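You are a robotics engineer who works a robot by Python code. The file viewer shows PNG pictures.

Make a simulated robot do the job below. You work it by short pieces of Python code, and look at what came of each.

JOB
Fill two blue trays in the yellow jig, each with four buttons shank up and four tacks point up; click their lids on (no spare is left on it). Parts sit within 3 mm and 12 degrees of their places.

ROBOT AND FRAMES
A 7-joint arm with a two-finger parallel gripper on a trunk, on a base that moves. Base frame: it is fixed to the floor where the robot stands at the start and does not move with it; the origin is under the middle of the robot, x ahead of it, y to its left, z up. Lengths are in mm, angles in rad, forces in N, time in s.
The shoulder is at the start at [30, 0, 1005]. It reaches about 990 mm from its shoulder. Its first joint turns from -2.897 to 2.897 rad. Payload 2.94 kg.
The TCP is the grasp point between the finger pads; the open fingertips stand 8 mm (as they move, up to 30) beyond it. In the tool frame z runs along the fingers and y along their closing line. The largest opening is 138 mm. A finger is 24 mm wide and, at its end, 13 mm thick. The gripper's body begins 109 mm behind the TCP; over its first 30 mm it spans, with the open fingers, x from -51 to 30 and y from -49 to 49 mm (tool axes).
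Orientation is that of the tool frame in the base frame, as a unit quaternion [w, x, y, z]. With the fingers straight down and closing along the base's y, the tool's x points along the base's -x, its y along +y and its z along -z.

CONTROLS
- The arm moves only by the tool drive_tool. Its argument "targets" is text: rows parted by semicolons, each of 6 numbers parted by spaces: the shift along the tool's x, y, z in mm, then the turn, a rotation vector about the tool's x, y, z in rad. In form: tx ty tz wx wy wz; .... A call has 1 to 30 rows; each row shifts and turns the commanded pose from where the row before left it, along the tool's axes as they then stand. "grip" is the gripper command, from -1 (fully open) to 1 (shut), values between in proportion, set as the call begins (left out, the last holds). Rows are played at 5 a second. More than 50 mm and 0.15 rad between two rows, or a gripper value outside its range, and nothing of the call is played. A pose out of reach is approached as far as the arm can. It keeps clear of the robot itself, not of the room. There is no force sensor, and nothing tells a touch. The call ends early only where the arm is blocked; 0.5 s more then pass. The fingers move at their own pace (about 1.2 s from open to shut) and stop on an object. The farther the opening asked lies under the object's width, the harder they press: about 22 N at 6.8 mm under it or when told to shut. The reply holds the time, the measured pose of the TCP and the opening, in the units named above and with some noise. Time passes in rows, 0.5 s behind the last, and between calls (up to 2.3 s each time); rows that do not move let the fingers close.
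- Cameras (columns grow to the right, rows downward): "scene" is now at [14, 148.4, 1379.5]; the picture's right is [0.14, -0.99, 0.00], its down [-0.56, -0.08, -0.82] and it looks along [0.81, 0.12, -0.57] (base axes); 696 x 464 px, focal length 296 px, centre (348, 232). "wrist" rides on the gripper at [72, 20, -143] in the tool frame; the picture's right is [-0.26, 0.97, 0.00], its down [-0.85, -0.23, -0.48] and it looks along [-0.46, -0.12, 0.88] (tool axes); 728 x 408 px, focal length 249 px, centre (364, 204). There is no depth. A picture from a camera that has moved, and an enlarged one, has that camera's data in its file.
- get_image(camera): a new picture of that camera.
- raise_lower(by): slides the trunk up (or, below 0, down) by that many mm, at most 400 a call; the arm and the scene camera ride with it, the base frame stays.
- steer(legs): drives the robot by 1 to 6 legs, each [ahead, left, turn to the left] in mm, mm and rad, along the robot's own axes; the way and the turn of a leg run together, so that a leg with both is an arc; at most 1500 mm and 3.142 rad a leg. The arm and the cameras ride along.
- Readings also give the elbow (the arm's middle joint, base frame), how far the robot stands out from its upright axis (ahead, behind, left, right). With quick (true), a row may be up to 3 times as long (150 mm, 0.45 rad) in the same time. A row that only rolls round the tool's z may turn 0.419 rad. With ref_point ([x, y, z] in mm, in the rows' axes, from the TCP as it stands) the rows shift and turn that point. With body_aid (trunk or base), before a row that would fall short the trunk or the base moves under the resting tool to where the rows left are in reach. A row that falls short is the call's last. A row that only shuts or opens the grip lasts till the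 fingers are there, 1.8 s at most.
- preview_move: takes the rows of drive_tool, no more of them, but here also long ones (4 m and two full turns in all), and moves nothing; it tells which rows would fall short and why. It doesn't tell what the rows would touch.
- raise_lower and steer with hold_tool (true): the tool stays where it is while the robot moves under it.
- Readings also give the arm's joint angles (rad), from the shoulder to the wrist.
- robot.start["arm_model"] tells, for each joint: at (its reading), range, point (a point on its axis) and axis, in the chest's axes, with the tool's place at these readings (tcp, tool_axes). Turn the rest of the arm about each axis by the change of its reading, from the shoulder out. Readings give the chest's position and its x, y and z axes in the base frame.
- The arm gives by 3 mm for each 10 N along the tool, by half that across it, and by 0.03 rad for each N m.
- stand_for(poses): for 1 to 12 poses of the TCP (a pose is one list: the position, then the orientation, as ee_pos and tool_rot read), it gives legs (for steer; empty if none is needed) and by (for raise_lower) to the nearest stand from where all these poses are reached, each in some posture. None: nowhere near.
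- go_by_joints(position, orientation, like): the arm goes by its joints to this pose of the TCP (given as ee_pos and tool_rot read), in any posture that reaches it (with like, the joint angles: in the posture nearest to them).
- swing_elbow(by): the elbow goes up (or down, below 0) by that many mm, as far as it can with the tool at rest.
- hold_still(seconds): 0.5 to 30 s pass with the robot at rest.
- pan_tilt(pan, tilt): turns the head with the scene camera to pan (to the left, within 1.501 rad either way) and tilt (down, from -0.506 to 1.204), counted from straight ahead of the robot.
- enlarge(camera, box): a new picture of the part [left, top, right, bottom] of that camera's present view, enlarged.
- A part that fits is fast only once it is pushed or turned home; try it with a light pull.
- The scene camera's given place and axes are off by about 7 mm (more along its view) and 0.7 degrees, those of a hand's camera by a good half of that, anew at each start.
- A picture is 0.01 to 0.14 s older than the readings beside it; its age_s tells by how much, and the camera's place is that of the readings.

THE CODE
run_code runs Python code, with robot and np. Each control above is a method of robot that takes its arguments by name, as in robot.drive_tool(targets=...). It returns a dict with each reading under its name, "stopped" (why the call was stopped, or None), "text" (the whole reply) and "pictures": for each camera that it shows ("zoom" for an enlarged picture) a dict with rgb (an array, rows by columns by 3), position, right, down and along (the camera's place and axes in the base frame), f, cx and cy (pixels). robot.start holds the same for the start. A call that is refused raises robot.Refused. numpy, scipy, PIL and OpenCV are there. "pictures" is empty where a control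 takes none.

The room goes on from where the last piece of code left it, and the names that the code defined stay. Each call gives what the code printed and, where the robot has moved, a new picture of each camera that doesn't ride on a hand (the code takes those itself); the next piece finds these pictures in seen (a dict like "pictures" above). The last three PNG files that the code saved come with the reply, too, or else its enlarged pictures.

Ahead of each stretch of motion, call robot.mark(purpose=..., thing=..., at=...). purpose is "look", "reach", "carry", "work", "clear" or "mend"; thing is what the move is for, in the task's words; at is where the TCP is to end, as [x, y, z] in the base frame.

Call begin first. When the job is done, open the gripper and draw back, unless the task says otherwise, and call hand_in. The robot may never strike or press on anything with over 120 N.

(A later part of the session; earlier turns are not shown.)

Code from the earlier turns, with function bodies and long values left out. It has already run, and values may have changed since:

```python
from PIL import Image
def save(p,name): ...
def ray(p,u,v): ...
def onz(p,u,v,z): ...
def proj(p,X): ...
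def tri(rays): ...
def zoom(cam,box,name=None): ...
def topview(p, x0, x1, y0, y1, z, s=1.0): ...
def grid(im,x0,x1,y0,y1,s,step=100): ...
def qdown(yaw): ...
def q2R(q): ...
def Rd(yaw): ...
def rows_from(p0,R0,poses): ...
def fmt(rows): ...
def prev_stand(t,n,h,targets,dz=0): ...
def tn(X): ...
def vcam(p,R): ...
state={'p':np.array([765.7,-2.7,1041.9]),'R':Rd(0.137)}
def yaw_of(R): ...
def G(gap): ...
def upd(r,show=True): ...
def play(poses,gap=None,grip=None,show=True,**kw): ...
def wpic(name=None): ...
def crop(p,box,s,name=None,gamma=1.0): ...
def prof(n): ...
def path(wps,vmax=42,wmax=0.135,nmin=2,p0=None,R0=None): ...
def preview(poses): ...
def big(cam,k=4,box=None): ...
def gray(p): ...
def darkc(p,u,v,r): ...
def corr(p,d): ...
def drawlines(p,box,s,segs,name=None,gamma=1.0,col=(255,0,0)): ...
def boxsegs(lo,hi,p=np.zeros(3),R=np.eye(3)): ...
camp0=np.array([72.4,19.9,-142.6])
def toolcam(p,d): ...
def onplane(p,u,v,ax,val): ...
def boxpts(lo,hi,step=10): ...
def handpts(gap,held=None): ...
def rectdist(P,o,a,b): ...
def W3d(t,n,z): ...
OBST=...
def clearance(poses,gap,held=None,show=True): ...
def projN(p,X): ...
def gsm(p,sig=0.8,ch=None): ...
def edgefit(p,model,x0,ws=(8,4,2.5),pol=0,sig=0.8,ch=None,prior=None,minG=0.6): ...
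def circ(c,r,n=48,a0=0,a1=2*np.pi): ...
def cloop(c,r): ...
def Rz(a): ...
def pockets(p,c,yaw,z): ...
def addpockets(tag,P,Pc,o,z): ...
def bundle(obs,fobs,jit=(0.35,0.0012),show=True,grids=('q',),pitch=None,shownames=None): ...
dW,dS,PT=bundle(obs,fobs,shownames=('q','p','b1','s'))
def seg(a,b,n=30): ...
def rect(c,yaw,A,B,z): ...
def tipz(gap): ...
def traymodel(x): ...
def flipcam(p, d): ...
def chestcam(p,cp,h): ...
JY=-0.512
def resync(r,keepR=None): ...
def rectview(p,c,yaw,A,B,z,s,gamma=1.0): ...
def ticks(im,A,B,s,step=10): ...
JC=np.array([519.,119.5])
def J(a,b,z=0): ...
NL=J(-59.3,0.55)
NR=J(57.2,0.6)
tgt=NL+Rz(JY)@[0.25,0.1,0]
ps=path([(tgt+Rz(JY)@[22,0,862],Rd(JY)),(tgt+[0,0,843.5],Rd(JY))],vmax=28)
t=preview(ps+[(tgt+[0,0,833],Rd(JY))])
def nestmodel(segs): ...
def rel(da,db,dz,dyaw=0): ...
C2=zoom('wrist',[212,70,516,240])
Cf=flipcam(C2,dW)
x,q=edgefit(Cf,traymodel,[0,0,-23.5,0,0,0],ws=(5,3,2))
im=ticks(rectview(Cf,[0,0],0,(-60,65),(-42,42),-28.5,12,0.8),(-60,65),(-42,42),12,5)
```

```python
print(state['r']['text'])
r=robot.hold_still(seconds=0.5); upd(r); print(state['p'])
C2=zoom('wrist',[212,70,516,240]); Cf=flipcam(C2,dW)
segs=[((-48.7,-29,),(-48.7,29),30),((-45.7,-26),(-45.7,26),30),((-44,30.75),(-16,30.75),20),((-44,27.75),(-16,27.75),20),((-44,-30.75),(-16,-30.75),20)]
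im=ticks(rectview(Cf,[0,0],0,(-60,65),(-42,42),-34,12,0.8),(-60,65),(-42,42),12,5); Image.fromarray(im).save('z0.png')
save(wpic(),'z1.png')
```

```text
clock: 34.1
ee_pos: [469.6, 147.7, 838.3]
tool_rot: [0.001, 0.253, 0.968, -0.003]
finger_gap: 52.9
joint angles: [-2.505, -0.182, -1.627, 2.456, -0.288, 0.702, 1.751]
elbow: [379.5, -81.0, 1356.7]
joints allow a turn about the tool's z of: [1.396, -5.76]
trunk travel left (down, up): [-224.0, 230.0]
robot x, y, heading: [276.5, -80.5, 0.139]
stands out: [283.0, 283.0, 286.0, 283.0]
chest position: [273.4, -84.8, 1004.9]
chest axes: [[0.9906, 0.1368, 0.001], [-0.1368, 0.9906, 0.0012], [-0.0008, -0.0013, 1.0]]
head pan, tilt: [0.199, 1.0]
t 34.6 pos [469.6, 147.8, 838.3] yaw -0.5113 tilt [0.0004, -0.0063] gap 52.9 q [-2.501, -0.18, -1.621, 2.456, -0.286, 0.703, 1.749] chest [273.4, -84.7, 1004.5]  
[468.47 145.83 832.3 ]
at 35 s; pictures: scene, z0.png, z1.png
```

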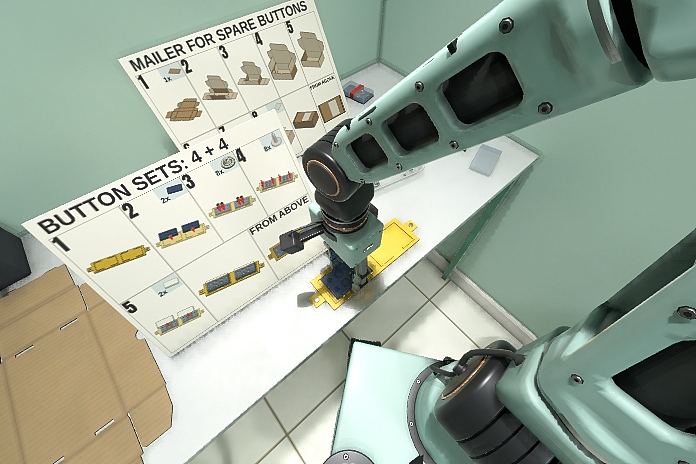

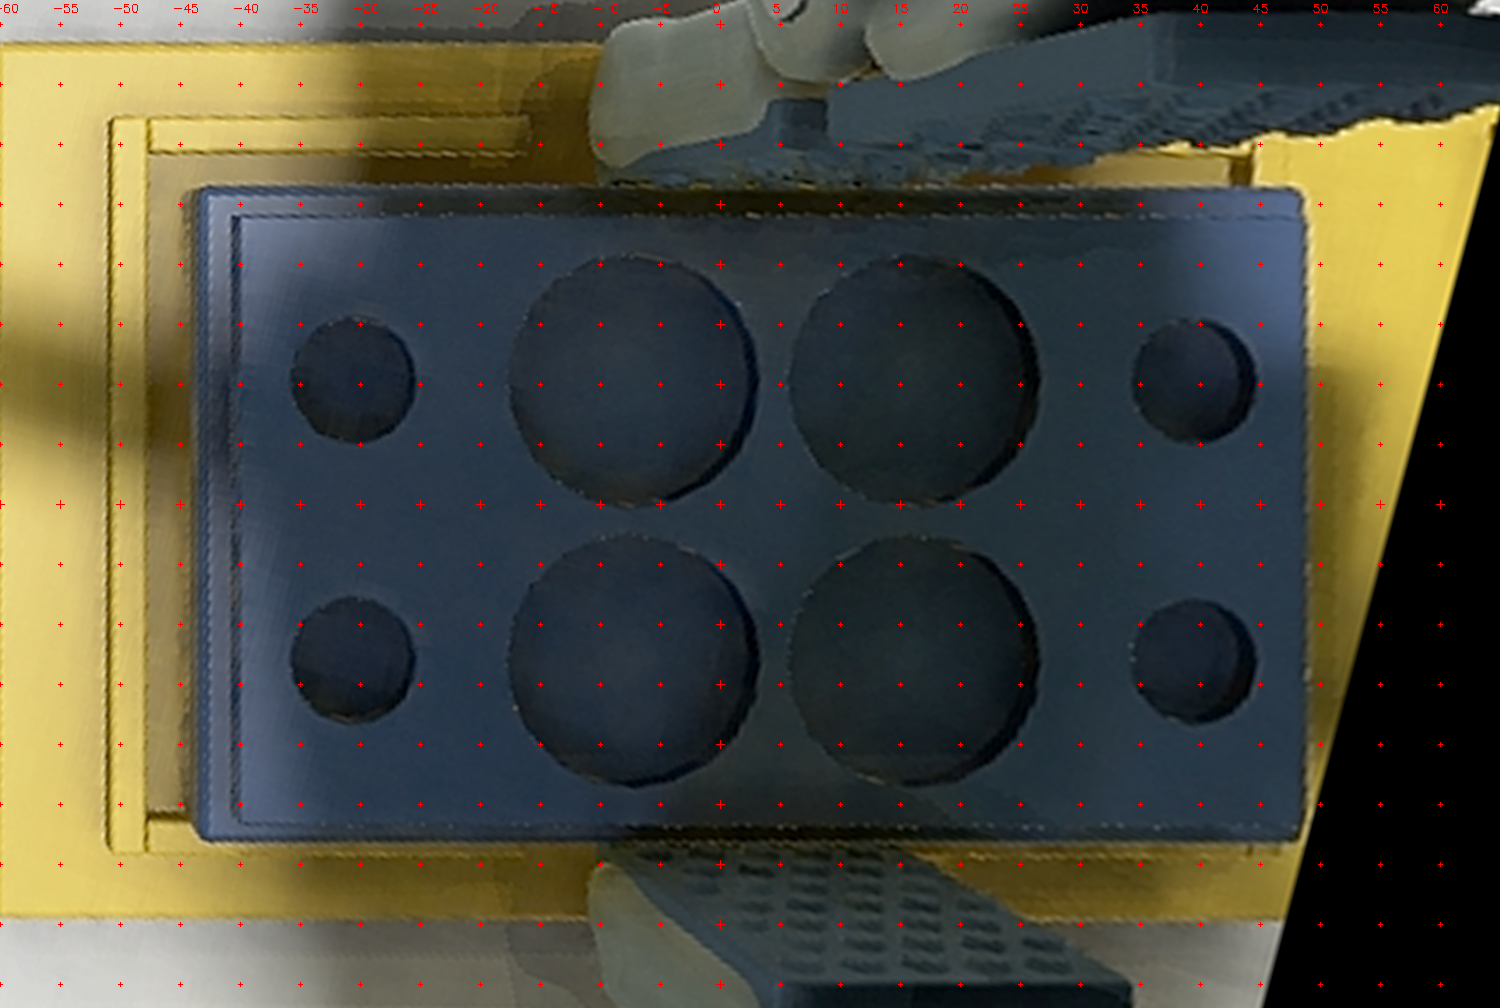

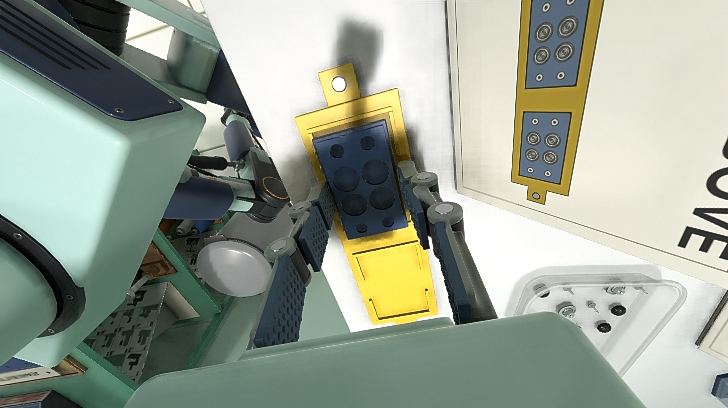

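```python
robot.mark(purpose='mend',thing='blue tray into the left nest',at=[float(NL[0]),float(NL[1]),835])
r=play([rel(0,0,6),rel(-1.9,1.6,6.5)]); print(state['p'],r['chest axes'])
def nestfit(Cf,x0,segs=None):
    segs=segs or [((-48.7,-29,),(-48.7,29),30),((-45.7,-26),(-45.7,26),30),((-44,30.75),(-16,30.75),20),((-44,-30.75),(-16,-30.75),20)]
    return edgefit(Cf,nestmodel(segs),x0,ws=(6,3,2))
C2=zoom('wrist',[212,70,516,240]); Cf=flipcam(C2,dW)
im=ticks(rectview(Cf,[0,0],0,(-60,65),(-42,42),-35,12,0.8),(-60,65),(-42,42),12,5); Image.fromarray(im).save('z0.png')
```

```text
t 35.4 pos [466.6, 150.2, 838.3] yaw -0.5118 tilt [-0.0005, -0.0019] gap 52.9 q [-2.48, -0.175, -1.599, 2.463, -0.276, 0.695, 1.745] chest [274.2, -84.4, 1004.7]  
[467.6  148.16 838.8 ] [[0.9906, 0.1369, -0.0002], [-0.1369, 0.9906, 0.0], [0.0002, 0.0, 1.0]]
at 35 s; pictures: scene, z0.png
```

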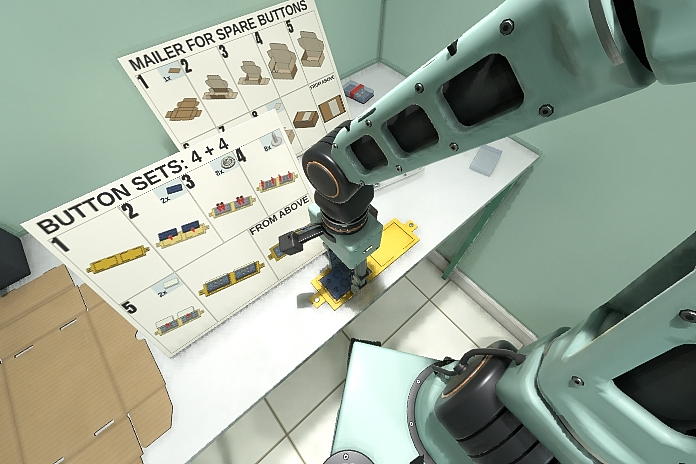

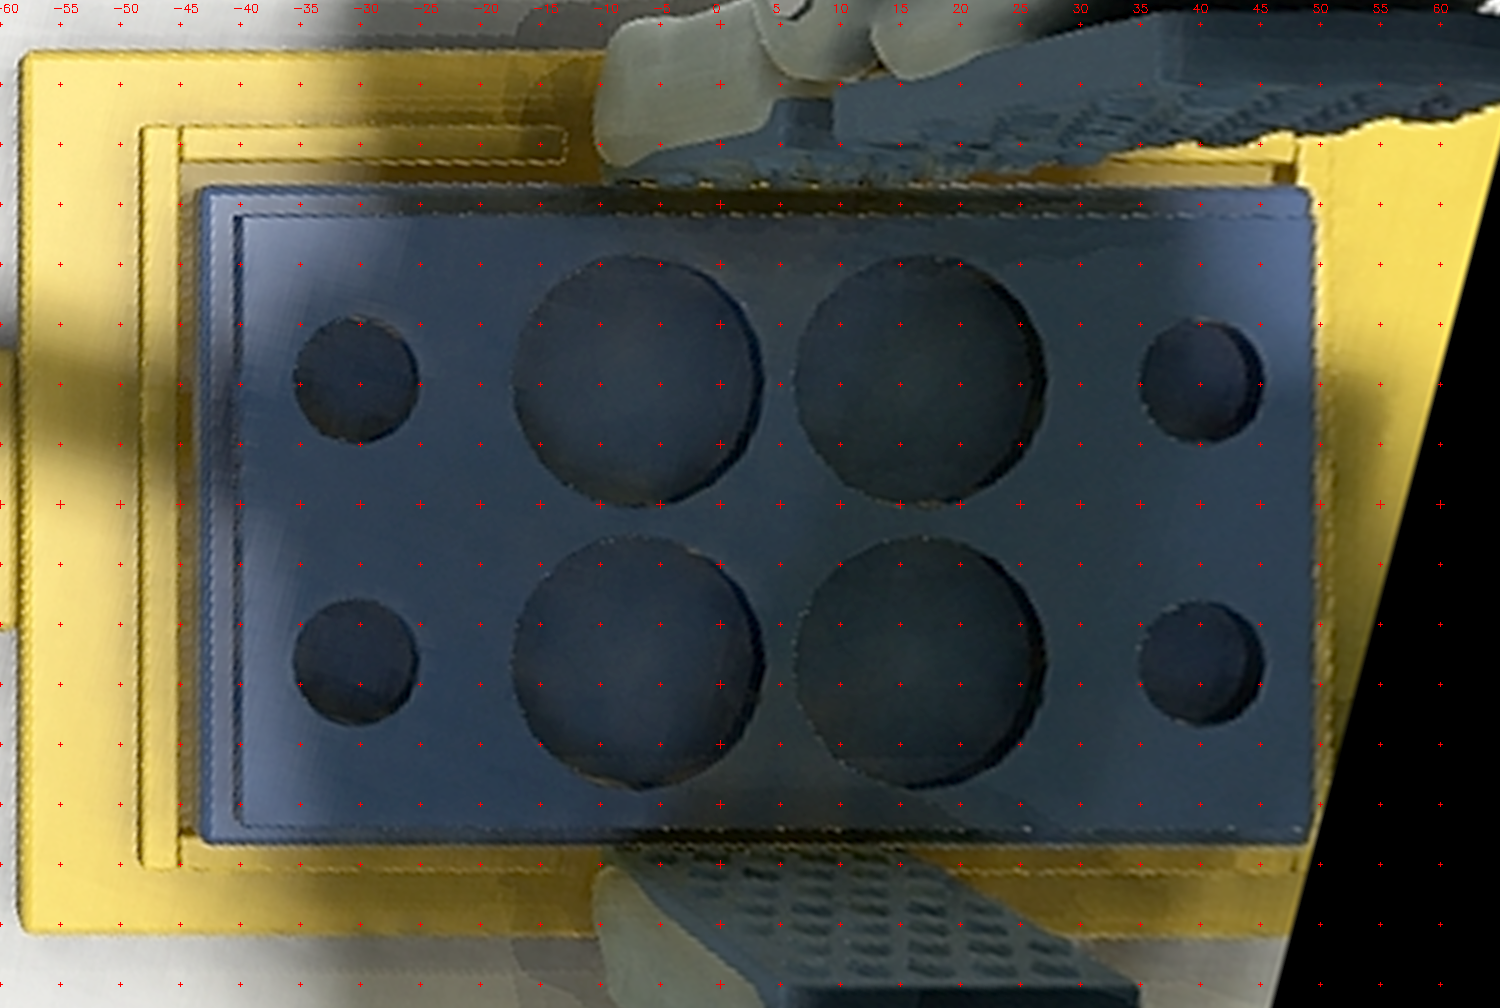

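```python
robot.mark(purpose='carry',thing='blue tray into the left nest',at=[float(NL[0]),float(NL[1]),835])
r=play([rel(0.3,0.8,-1.5),rel(0.3,0.8,-4),rel(0.3,0.8,-6)]); print(state['p'],r['chest axes'])
C2=zoom('wrist',[212,70,516,240]); Cf=flipcam(C2,dW)
x,q=edgefit(Cf,traymodel,[0,0,-23.5,0,0,0],ws=(5,3,2)); print(x[:3],np.round(x[3:],4).tolist(),q)
im=ticks(rectview(Cf,[0,0],0,(-60,65),(-42,42),-28.5,12,0.8),(-60,65),(-42,42),12,5); Image.fromarray(im).save('z0.png')
zoom('scene',[300,240,416,317],'z1.png');
```

```text
t 36.4 pos [468.8, 149.3, 835.4] yaw -0.5094 tilt [-0.0005, -0.0019] gap 52.9 q [-2.539, -0.183, -1.66, 2.463, -0.291, 0.684, 1.756] chest [274.3, -85.0, 1005.3]  
[468.25 148.71 832.8 ] [[0.9906, 0.1369, 0.0007], [-0.1369, 0.9906, 0.0007], [-0.0006, -0.0008, 1.0]]
[ -0.23  -0.16 -23.5 ] [-0.0009, -0.0004, 0.0] {'n': 224, 'N': 224, 'inl': 0.9955357142857143, 'med': 0.2407568018762729}
at 36 s; pictures: scene, z0.png, z1.png
```

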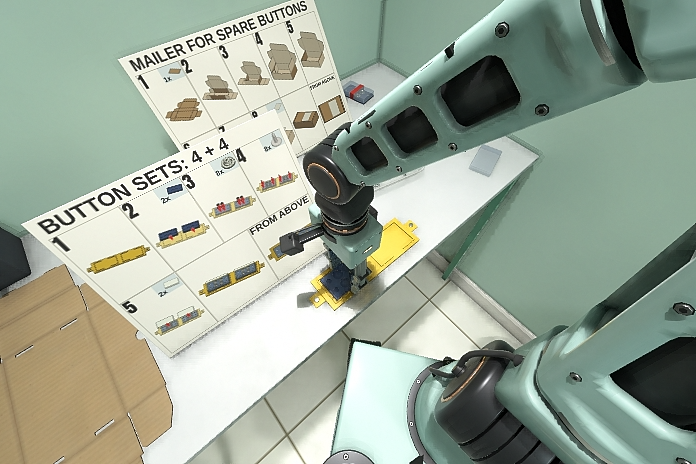

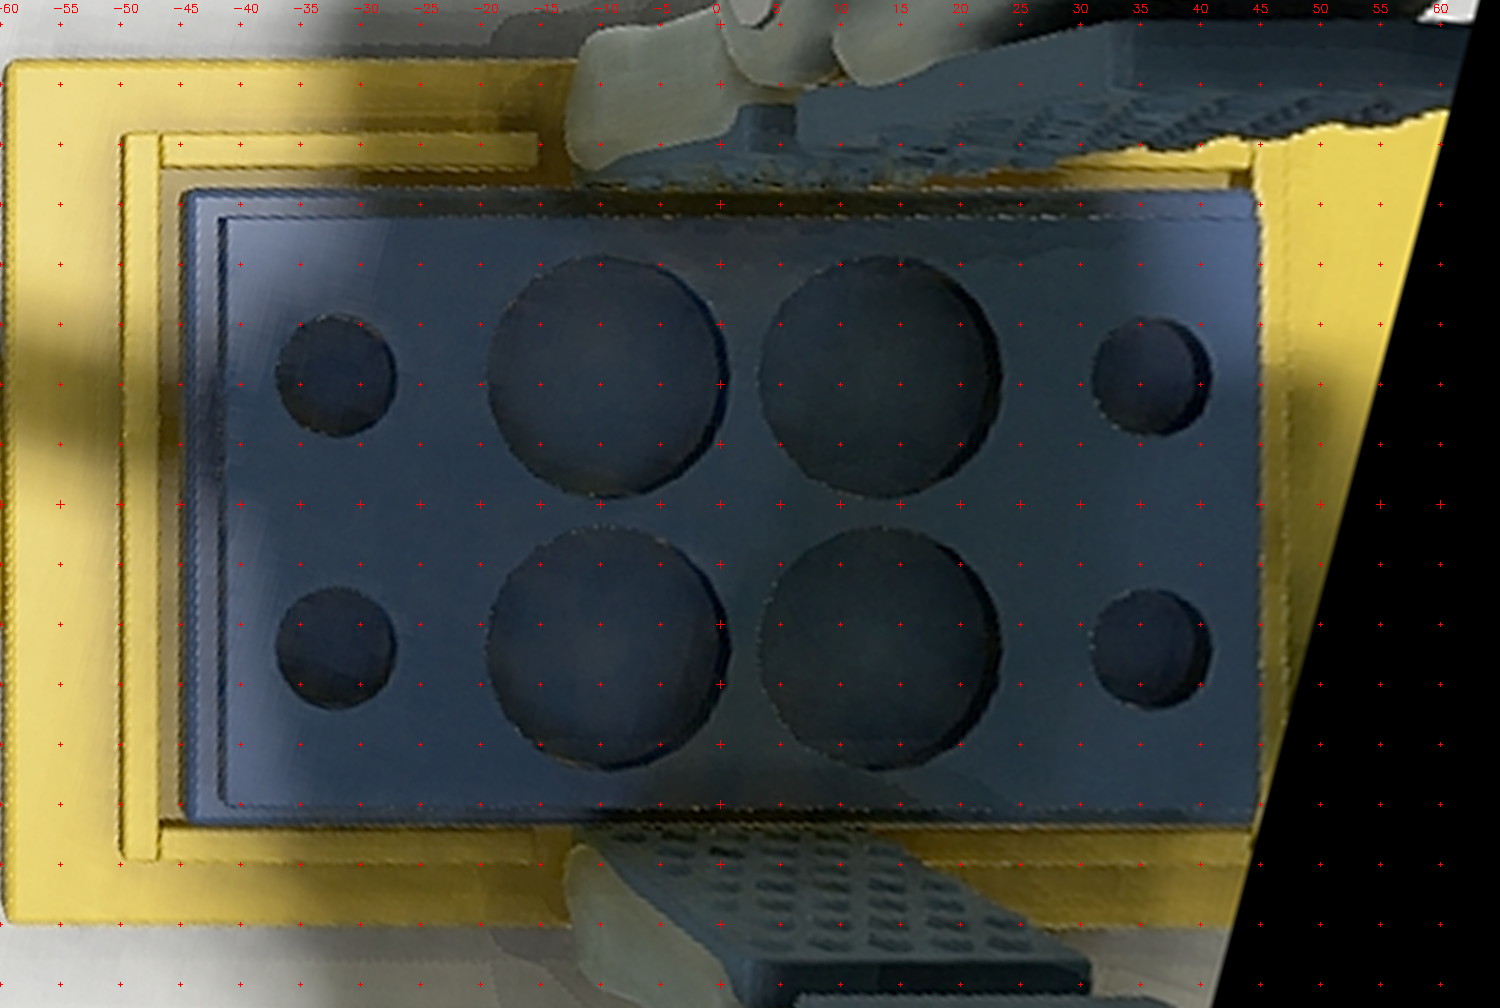

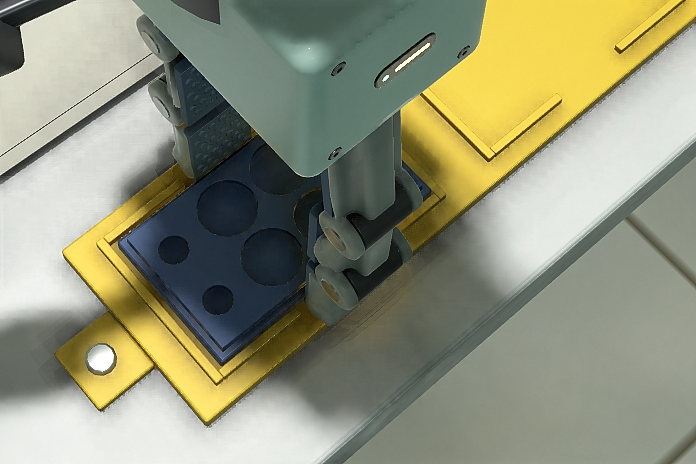

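```python
OBST['wallR']=(W3d(930,0,700),W3d(0,900,0),np.array([0,0,900.]),0)
robot.mark(purpose='clear',thing='blue tray in the left nest',at=[468,149,860])
r=play([rel(0,0,0)],gap=66)
T1=np.array([950.0,-0.85,0]); y1=-0.1406
p0=state['p']
ps=path([(p0+[0.5,0,16],Rd(JY)),(p0+[30,-15,38],Rd(JY+0.02)),([700,60,895],Rd(-0.3)),(T1+Rz(y1)@[-18,0,872],Rd(y1)),(T1+[0,0,850],Rd(y1))])
cl=clearance(ps,66); t=preview(ps)
if 'every row' in t and min(v[0] for v in cl.values())>12:
    robot.mark(purpose='reach',thing='second blue tray',at=[950,-1,829])
    r=play(ps); print(state['p'],r['elbow'])
    B7=big('wrist'); crop(B7,[0,0,2912,1400],0.6,'z0.png')
    Cf=flipcam(B7,dW); x,q=edgefit(Cf,traymodel,[0,0,-44,0],ws=(14,8,4,2)); print(x,round(x[3],4),q)
    x6,q=edgefit(Cf,traymodel,np.r_[x,0,0],ws=(3,2)); print(x6[:3],np.round(x6[3:],4).tolist(),q)
```

```text
t 37.1 pos [468.9, 149.4, 833.7] yaw -0.5118 tilt [0.0, 0.0] gap 64.9 q [-2.536, -0.183, -1.658, 2.468, -0.291, 0.677, 1.756] chest [274.5, -84.5, 1005.0]  
{'card1': (26, 0, [-16.0, 66.0, 3.0]), 'wallR': (34, 13, [-53.0, -52.0, -180.0])}
14 rows: every row is in reach
t 40.3 pos [946.4, 0.6, 848.5] yaw -0.1442 tilt [-0.0043, -0.0037] gap 65.9 q [-2.707, -1.127, -2.077, 0.974, -0.922, 1.456, 0.663] chest [273.2, -83.5, 1004.2]  
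[950.    -0.85 850.  ] [628.8, -145.1, 1143.6]
[  4.01   0.6  -42.02   0.  ] 0.0038 {'n': 213, 'N': 224, 'inl': 0.9812206572769953, 'med': 0.28118945694862213}
[  4.19   0.56 -42.43] [0.0044, 0.0021, -0.004] {'n': 224, 'N': 224, 'inl': 0.9732142857142857, 'med': 0.27184856153566894}
at 40 s; pictures: scene, z0.png
```

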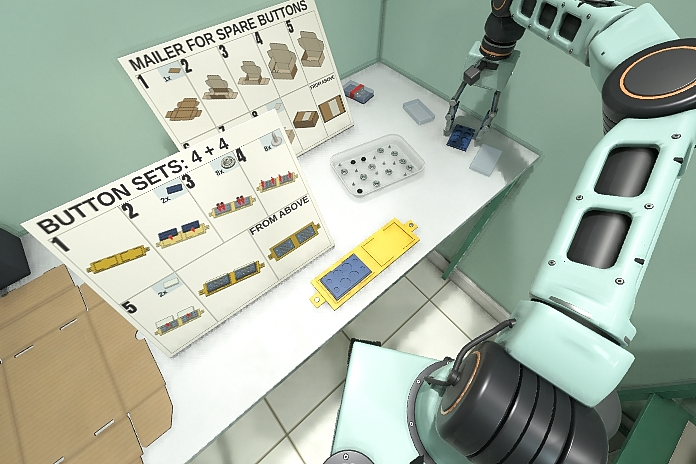

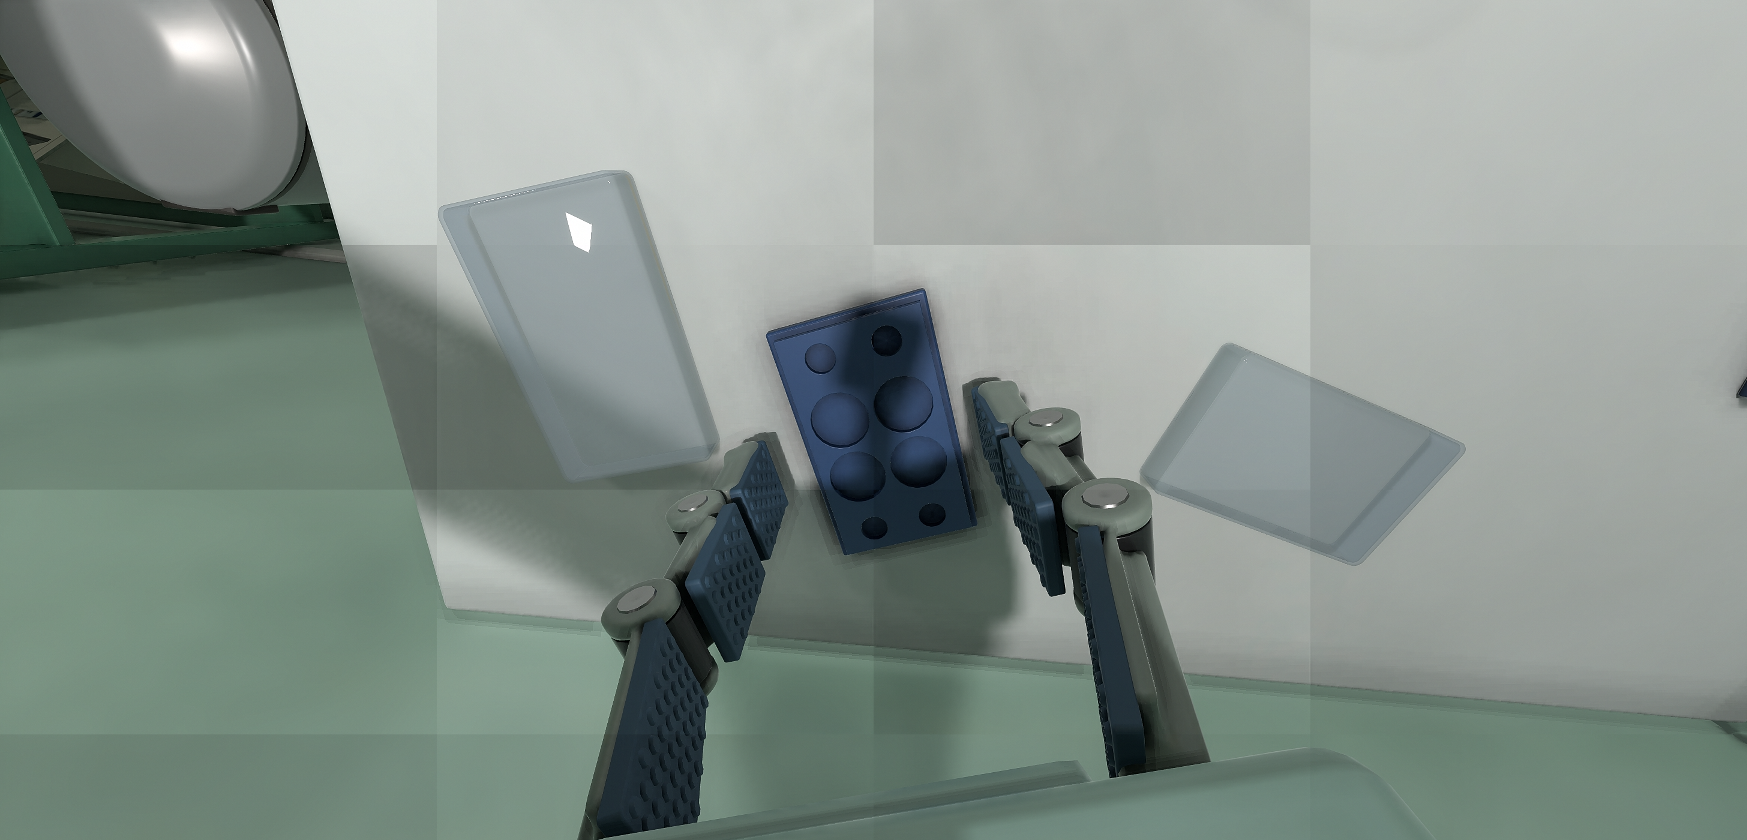

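```python
C=zoom('wrist',[273,100,455,250]); print(C['position']-Rd(y1)@camp0,B7['position']-Rd(y1)@camp0)
x,q=edgefit(flipcam(C,dW),traymodel,[4,0.6,-42,0],ws=(8,4,2)); print(x,round(x[3],4),q)
L2a=zoom('wrist',[170,60,330,210],'z0.png'); L1a=zoom('wrist',[465,135,625,245],'z1.png')
S7=big('scene',box=[280,60,560,330]); crop(S7,[1250,300,2200,1300],1.3,'z2.png');
```

```text
[947.6   -0.35 849.3 ] [947.6   -0.35 849.3 ]
[  4.08   0.59 -42.19   0.  ] 0.0045 {'n': 222, 'N': 224, 'inl': 0.9684684684684685, 'med': 0.25433276157313855}
at 40 s; pictures: z0.png, z1.png, z2.png
```

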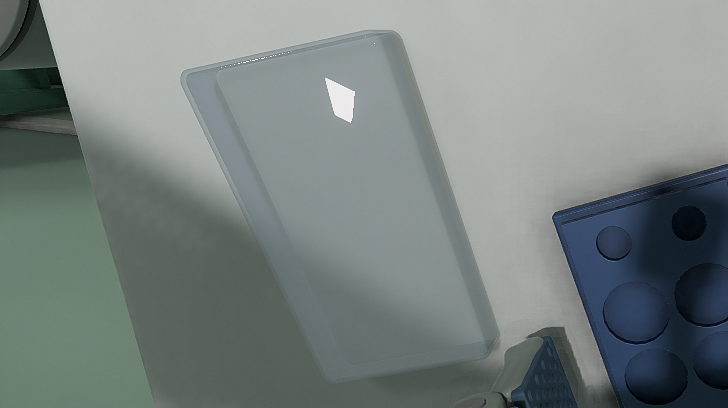

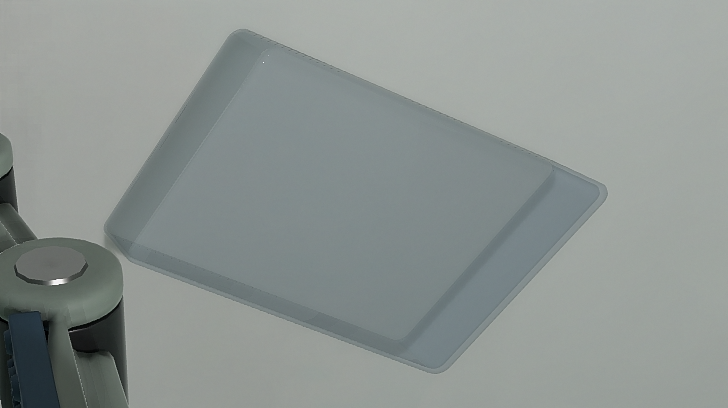

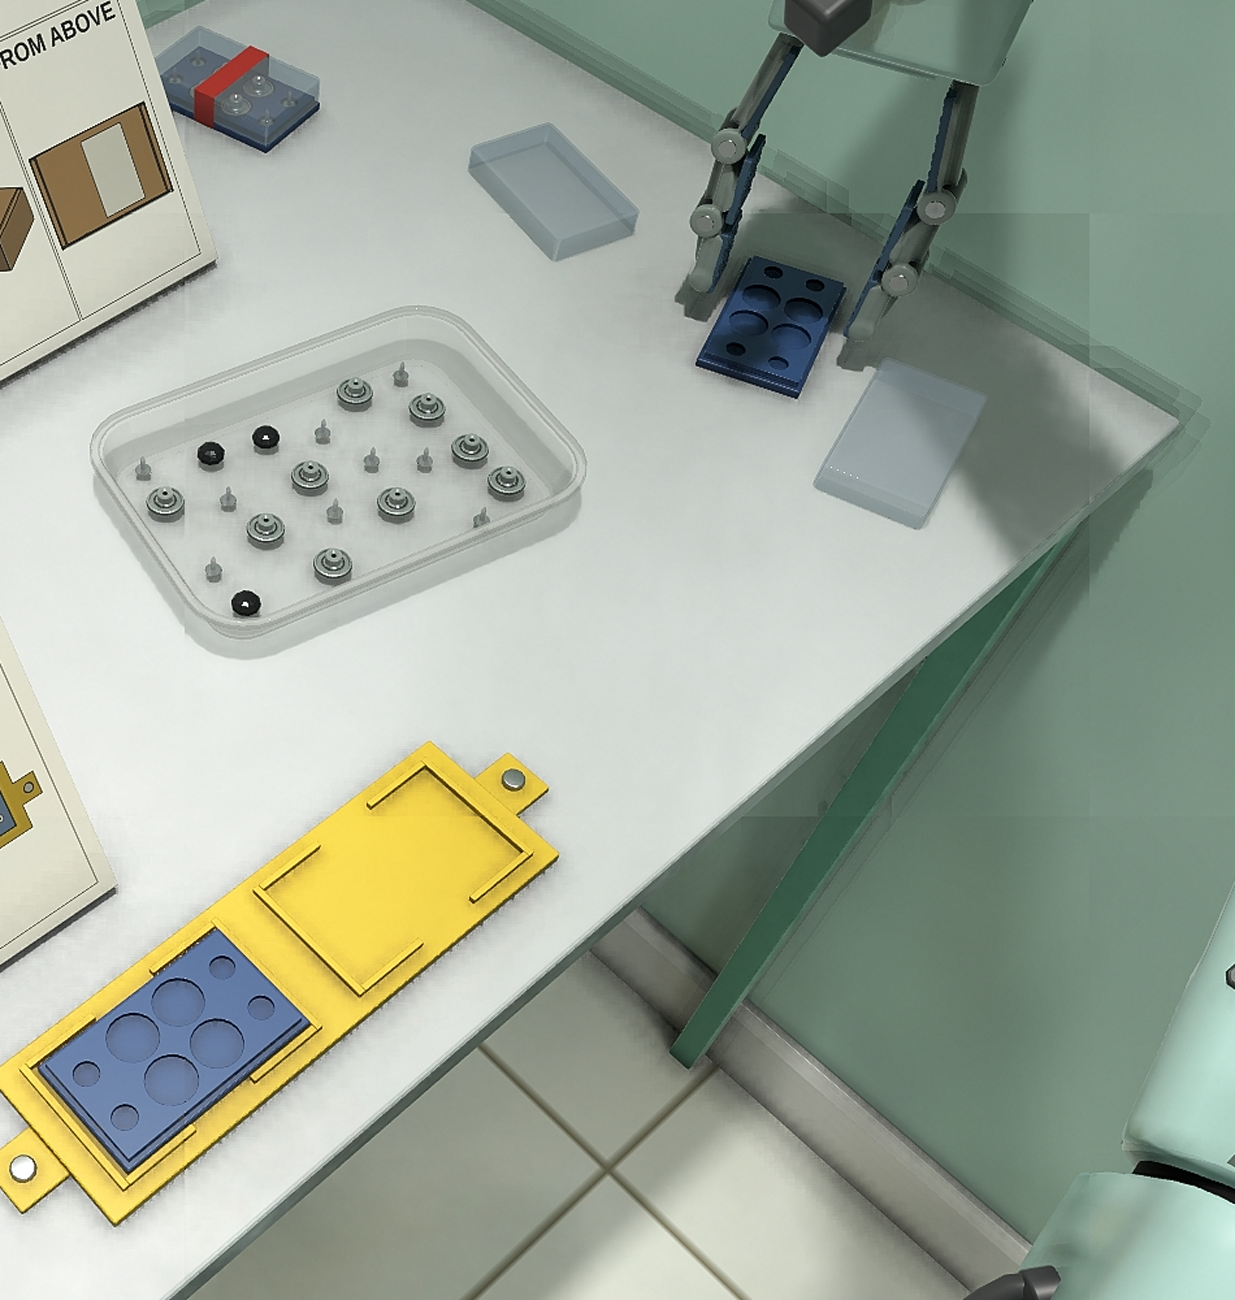

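```python
robot.mark(purpose='reach',thing='second blue tray',at=[951,-1,829])
r=play([rel(2.4,0.4,-6,0.003),rel(3.4,0.5,-13,0.004),rel(3.4,0.5,-17.5,0.004),rel(3.4,0.5,-19.2,0.004)]); print(state['p'],r['chest axes'])
C=zoom('wrist',[273,110,485,250],'z0.png')
x,q=edgefit(flipcam(C,dW),traymodel,[0,0,-23,0],ws=(14,8,4,2)); print(x,round(x[3],4),q)
```

```text
t 41.5 pos [953.2, -1.0, 832.0] yaw -0.1361 tilt [-0.0004, -0.006] gap 65.9 q [-2.716, -1.159, -2.087, 0.958, -0.939, 1.435, 0.649] chest [273.3, -83.6, 1004.1]  
[953.44  -0.83 830.8 ] [[0.9906, 0.1369, 0.0001], [-0.1369, 0.9906, 0.0001], [-0.0001, -0.0001, 1.0]]
[ -1.96   0.64 -24.6   -0.  ] -0.0037 {'n': 224, 'N': 224, 'inl': 0.9910714285714286, 'med': 0.25232741850490836}
at 41 s; pictures: scene, z0.png
```

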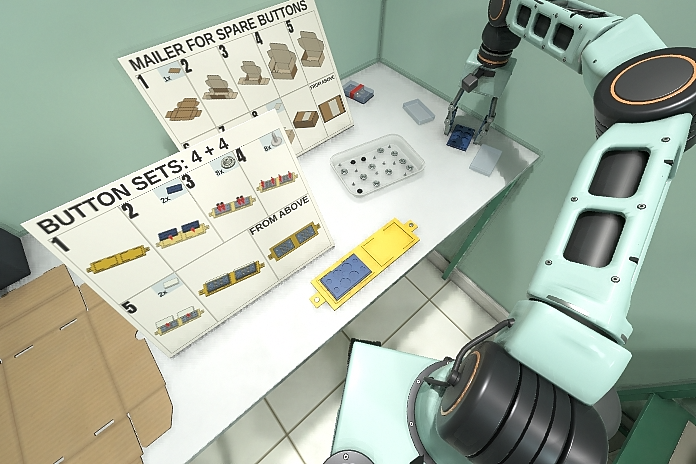

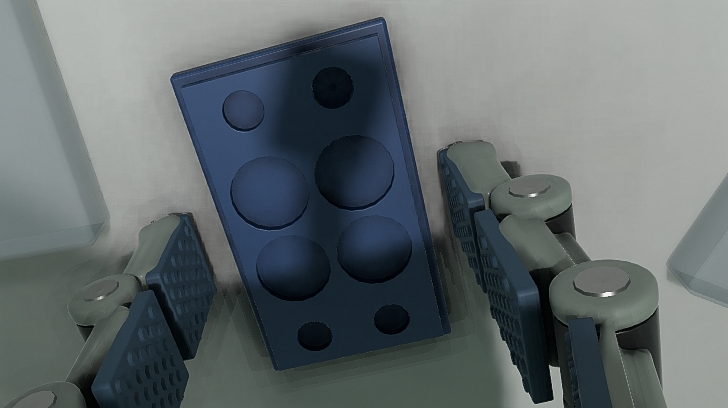

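```python
r=play([rel(-2.0,0.4,-1.6,-0.002)]); print(state['p'])
r=play([rel(0,0,0)],gap=44)
C=zoom('wrist',[273,110,485,250],'z0.png')
x,q=edgefit(flipcam(C,dW),traymodel,[0,0,-23,0],ws=(14,8,4,2)); 
x6,q=edgefit(flipcam(C,dW),traymodel,np.r_[x,0,0],ws=(3,2)); print(x6[:3],np.round(x6[3:],4).tolist(),q); held=x6.copy()
```

```text
t 42.1 pos [949.8, -0.4, 829.7] yaw -0.1381 tilt [-0.0024, -0.0058] gap 65.9 q [-2.71, -1.155, -2.087, 0.976, -0.939, 1.426, 0.66] chest [273.4, -83.5, 1004.1]  
[951.51  -0.16 829.2 ]
t 42.8 pos [950.0, -0.5, 829.9] yaw -0.1381 tilt [-0.0024, -0.0058] gap 52.9 q [-2.71, -1.155, -2.087, 0.976, -0.939, 1.426, 0.658] chest [273.4, -83.5, 1004.1]  
[  0.1   -0.13 -23.33] [-0.0019, 0.0033, -0.002] {'n': 224, 'N': 224, 'inl': 0.9598214285714286, 'med': 0.2556578407278618}
at 43 s; pictures: scene, z0.png
```

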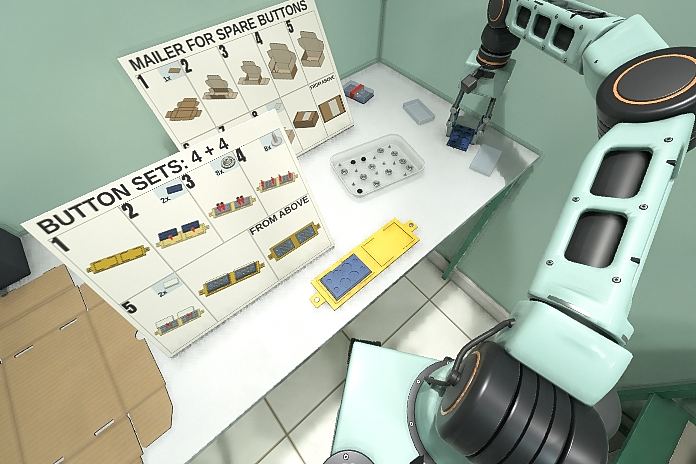

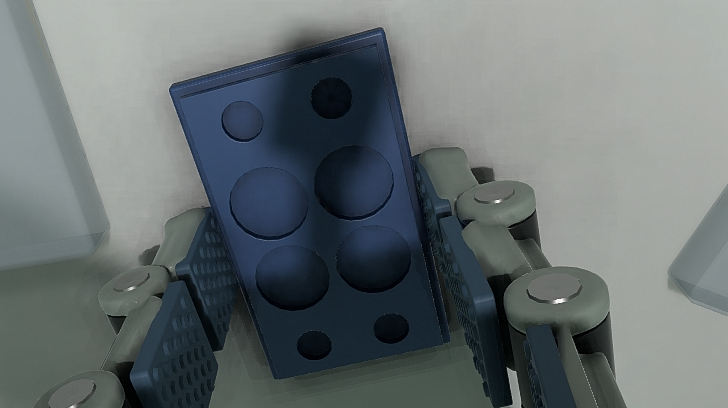

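```python
NR=np.array([569.2,93.0,0]); p0=state['p']; y0=yaw_of(state['R'])
ps=path([(p0+[-2,0,22],Rd(y0)),(p0+[-40,5,48],Rd(y0-0.03)),([720,45,882],Rd(-0.38)),(NR+Rz(JY)@[18,0,866],Rd(JY)),(NR+[0,0,852],Rd(JY))],vmax=40)
ps+=[(NR+[0,0,z],Rd(JY)) for z in (847,844.5)]
cl=clearance(ps,53,held=8); t=preview(ps)
if 'every row' in t and min(v[0] for v in cl.values())>12:
    robot.mark(purpose='carry',thing='second blue tray to the right nest',at=[569,93,835.4])
    r=play(ps); print(state['p'],r['elbow'])
    C2=zoom('wrist',[232,70,516,250]); Cf=flipcam(C2,dW)
    x6,q=edgefit(Cf,traymodel,held,ws=(5,3,2)); print(x6[:3],np.round(x6[3:],4).tolist(),q)
    zr=806.3-state['m'][2]
    im=ticks(rectview(Cf,[0,0],0,(-60,65),(-42,42),zr,12,0.8),(-60,65),(-42,42),12,5); Image.fromarray(im).save('z0.png')
    segs=[((-48.5,-29,),(-48.5,29),30),((-45.5,-26),(-45.5,26),30),((-44,30.5),(-16,30.5),20),((-44,-30.5),(-16,-30.5),20),((-68.0,-29),(-68.0,29),20)]
    print(edgefit(Cf,lambda x:nestmodel(segs[:4])([x[0],x[1],zr,x[2]]),[0,0,0],ws=(5,3,2)))
```

```text
{'card1': (57, 13, [45.0, 27.0, 30.0]), 'wallR': (34, 0, [-53.0, -52.0, -180.0])}
14 rows: every row is in reach
t 46.1 pos [569.3, 93.2, 843.3] yaw -0.5074 tilt [-0.0034, -0.0053] gap 52.9 q [-2.309, -0.4, -1.707, 2.349, -0.557, 0.822, 1.639] chest [273.4, -83.5, 1004.5]  
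[569.2  93.  844.5] [436.0, -147.8, 1333.4]
[  0.21  -0.12 -23.44] [-0.002, 0.0004, -0.0019] {'n': 224, 'N': 224, 'inl': 0.9598214285714286, 'med': 0.24347813274794383}
(array([-0.21, -0.56, -0.01]), {'n': 85, 'N': 100, 'inl': 0.7294117647058823, 'med': 0.4194118724817338})
at 46 s; pictures: scene, z0.png
```

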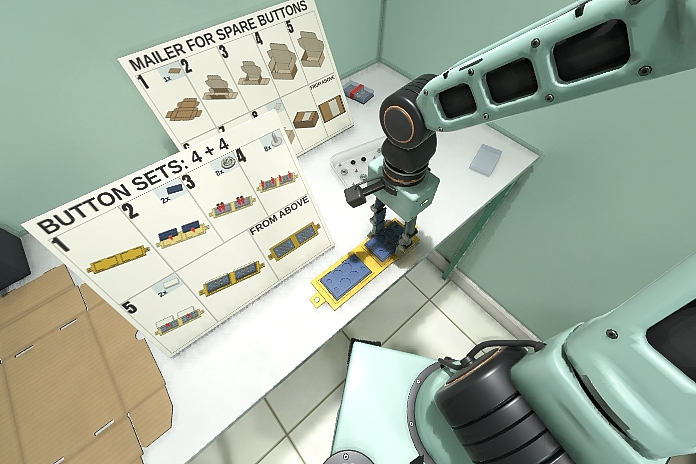

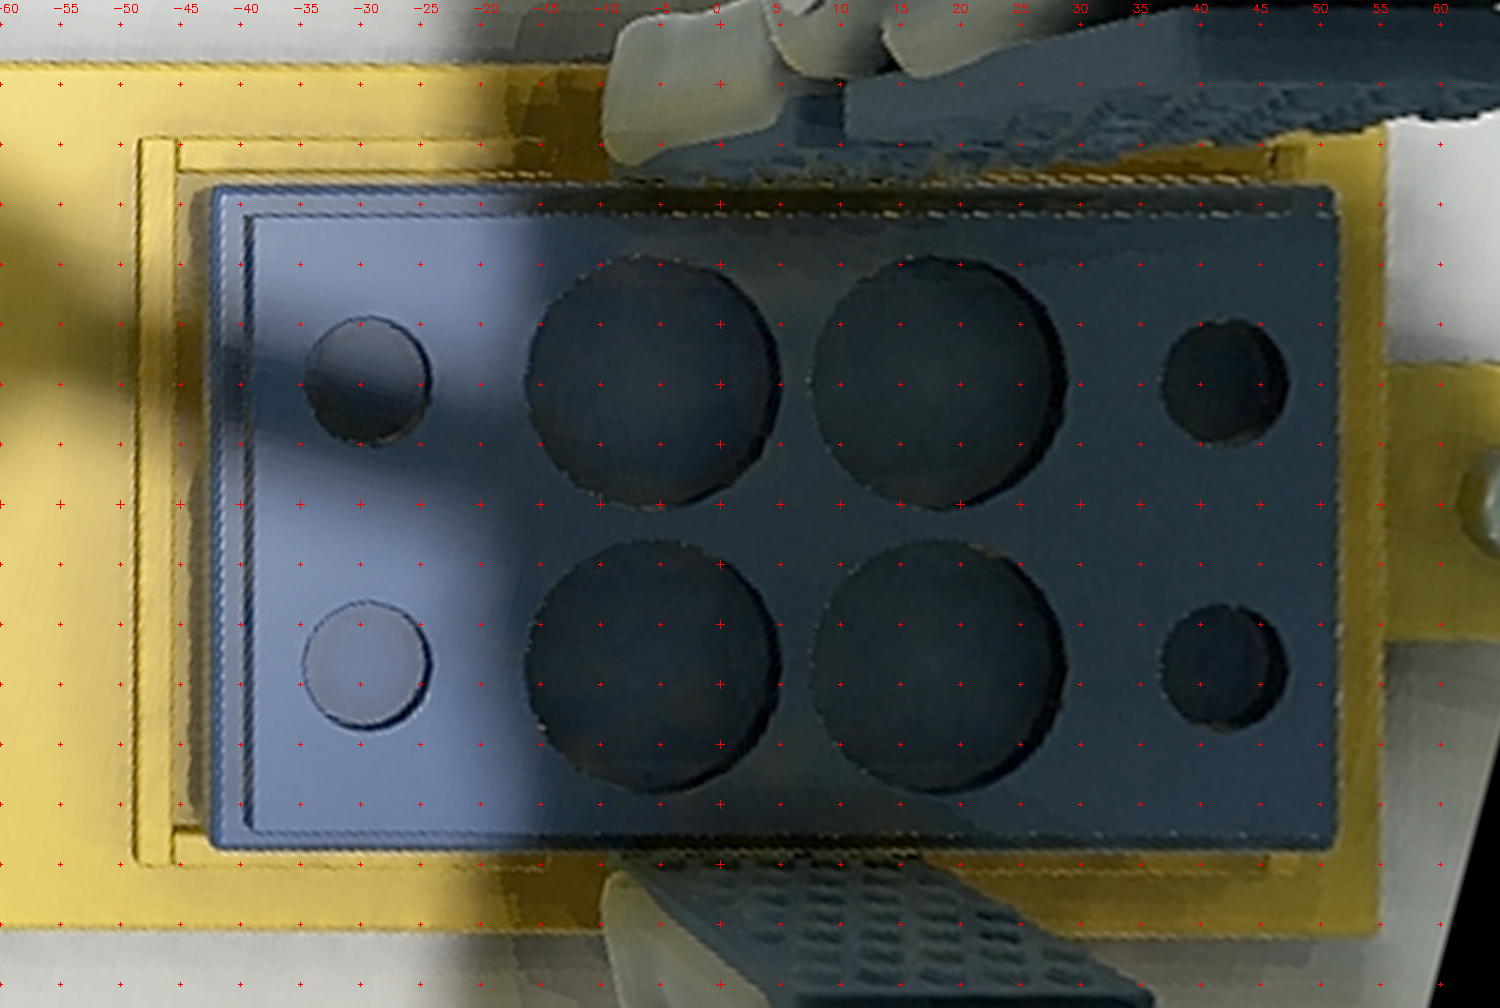

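```python
r=play([rel(0,-0.1,-3.5,-0.002),rel(0,-0.1,-7,-0.003),rel(0,-0.1,-9.5,-0.003),rel(0,-0.1,-10.3,-0.003)]); print(state['p'],r['chest axes'])
C2=zoom('wrist',[232,70,516,250]); Cf=flipcam(C2,dW)
im=ticks(rectview(Cf,[0,0],0,(-60,65),(-42,42),-29,12,0.8),(-60,65),(-42,42),12,5); Image.fromarray(im).save('z0.png')
if state['m'][2]<836.3:
    robot.mark(purpose='clear',thing='blue tray in the right nest',at=[569,93,880])
    r=play([rel(0,0,0)],gap=64)
zoom('scene',[330,195,446,272],'z1.png');
```

```text
t 47.1 pos [568.2, 93.3, 837.8] yaw -0.5156 tilt [0.0038, -0.0093] gap 52.9 q [-2.349, -0.401, -1.751, 2.356, -0.576, 0.801, 1.665] chest [272.8, -83.9, 1004.7]  
[569.15  92.91 834.2 ] [[0.9906, 0.1369, 0.0009], [-0.1369, 0.9906, 0.0004], [-0.0008, -0.0005, 1.0]]
at 47 s; pictures: scene, z0.png, z1.png
```

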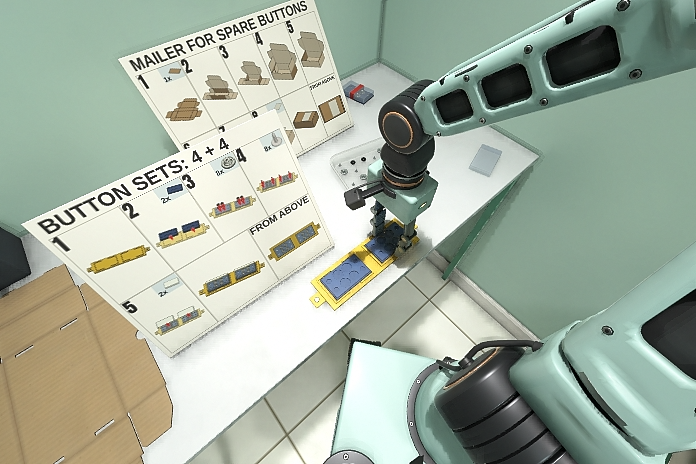

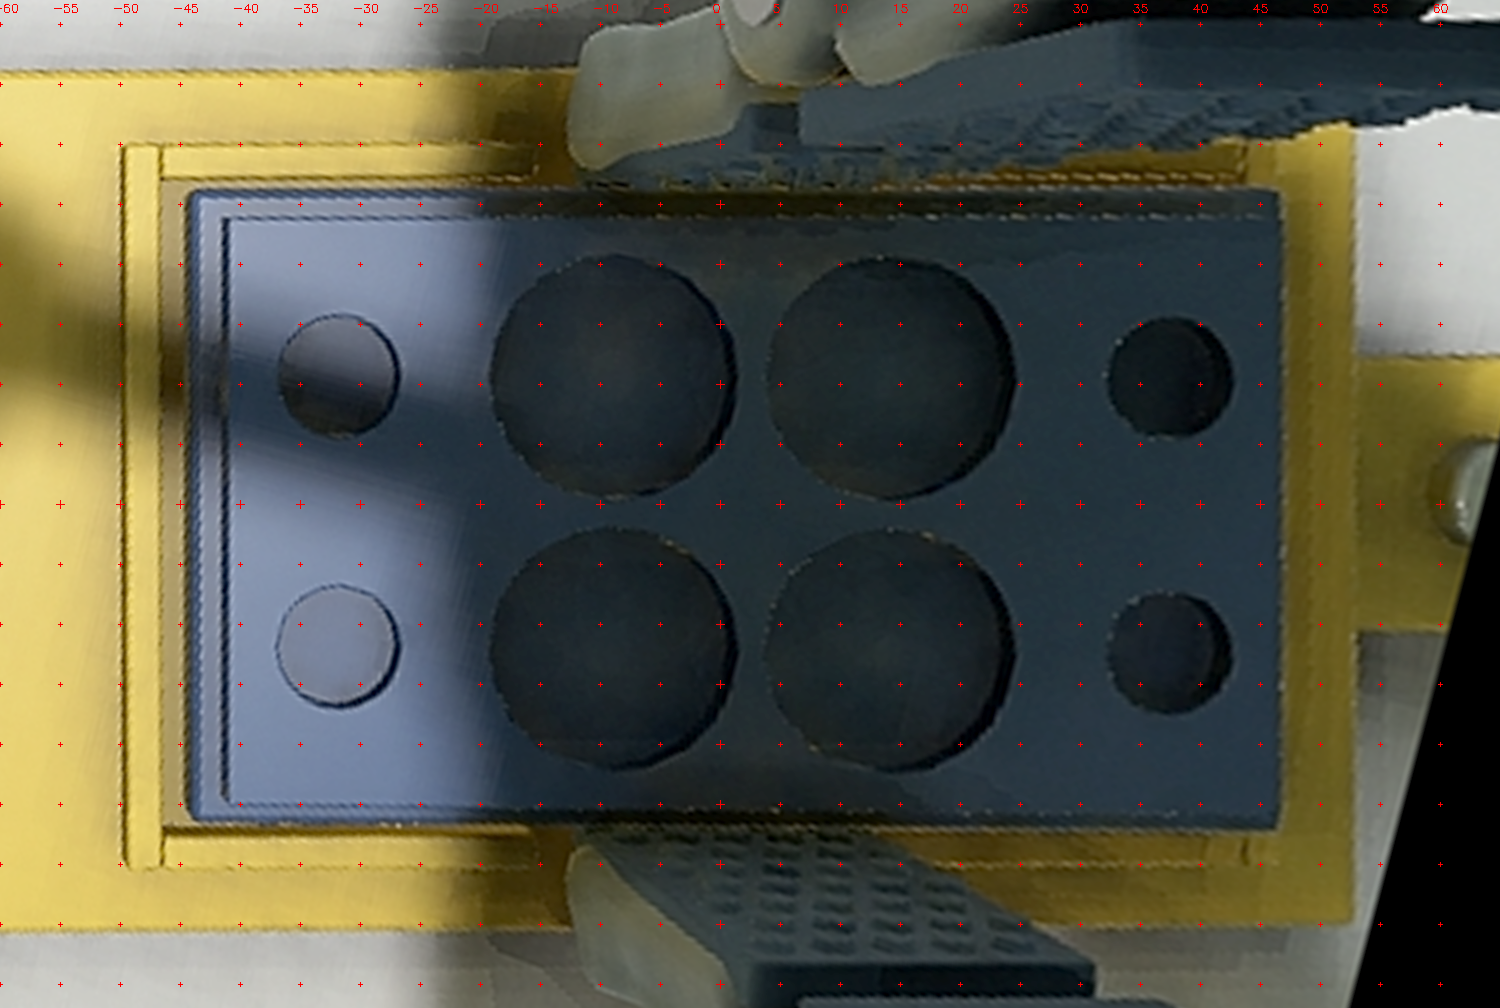

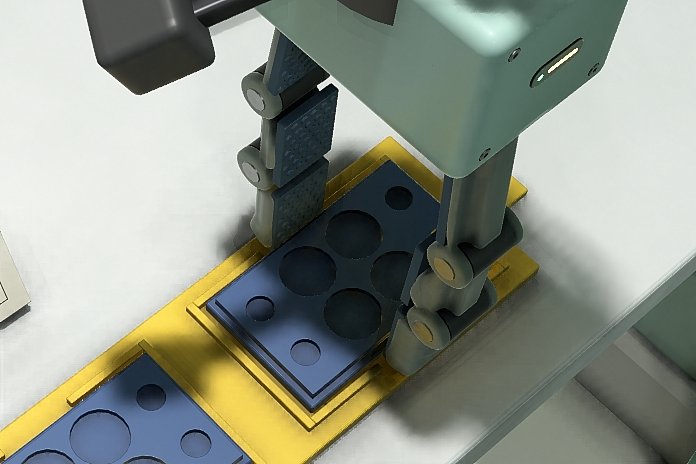

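```python
x6,q=edgefit(Cf,traymodel,held,ws=(8,5,3,2)); print(x6[:3],np.round(x6[3:],4).tolist(),q)
robot.mark(purpose='mend',thing='blue tray into the right nest',at=[568,94,835.4])
r=play([rel(-1.2,0,2.0),rel(-2.0,0,1.5),rel(-2.0,0,0)]); print(state['p'],r['chest axes'])
C2=zoom('wrist',[232,70,516,250]); Cf=flipcam(C2,dW)
x6,q=edgefit(Cf,traymodel,x6,ws=(8,5,3,2)); print(x6[:3],np.round(x6[3:],4).tolist(),q)
im=ticks(rectview(Cf,[0,0],0,(-60,65),(-42,42),-29,12,0.8),(-60,65),(-42,42),12,5); Image.fromarray(im).save('z0.png')
zoom('scene',[330,195,446,272],'z1.png');
```

```text
[ -0.08  -0.12 -22.96] [-0.0021, 0.0019, -0.0305] {'n': 224, 'N': 224, 'inl': 0.9508928571428571, 'med': 0.25052912801205385}
t 48.0 pos [569.4, 94.3, 835.3] yaw -0.5176 tilt [-0.0068, -0.0023] gap 52.9 q [-2.347, -0.41, -1.751, 2.354, -0.572, 0.801, 1.66] chest [273.3, -83.7, 1004.5]  
[567.41  93.9  834.2 ] [[0.9906, 0.1369, 0.0001], [-0.1369, 0.9906, 0.0002], [-0.0001, -0.0002, 1.0]]
[  0.16  -0.12 -23.18] [-0.0021, -0.0003, -0.02] {'n': 224, 'N': 224, 'inl': 0.9598214285714286, 'med': 0.2501125014092328}
at 48 s; pictures: scene, z0.png, z1.png
```

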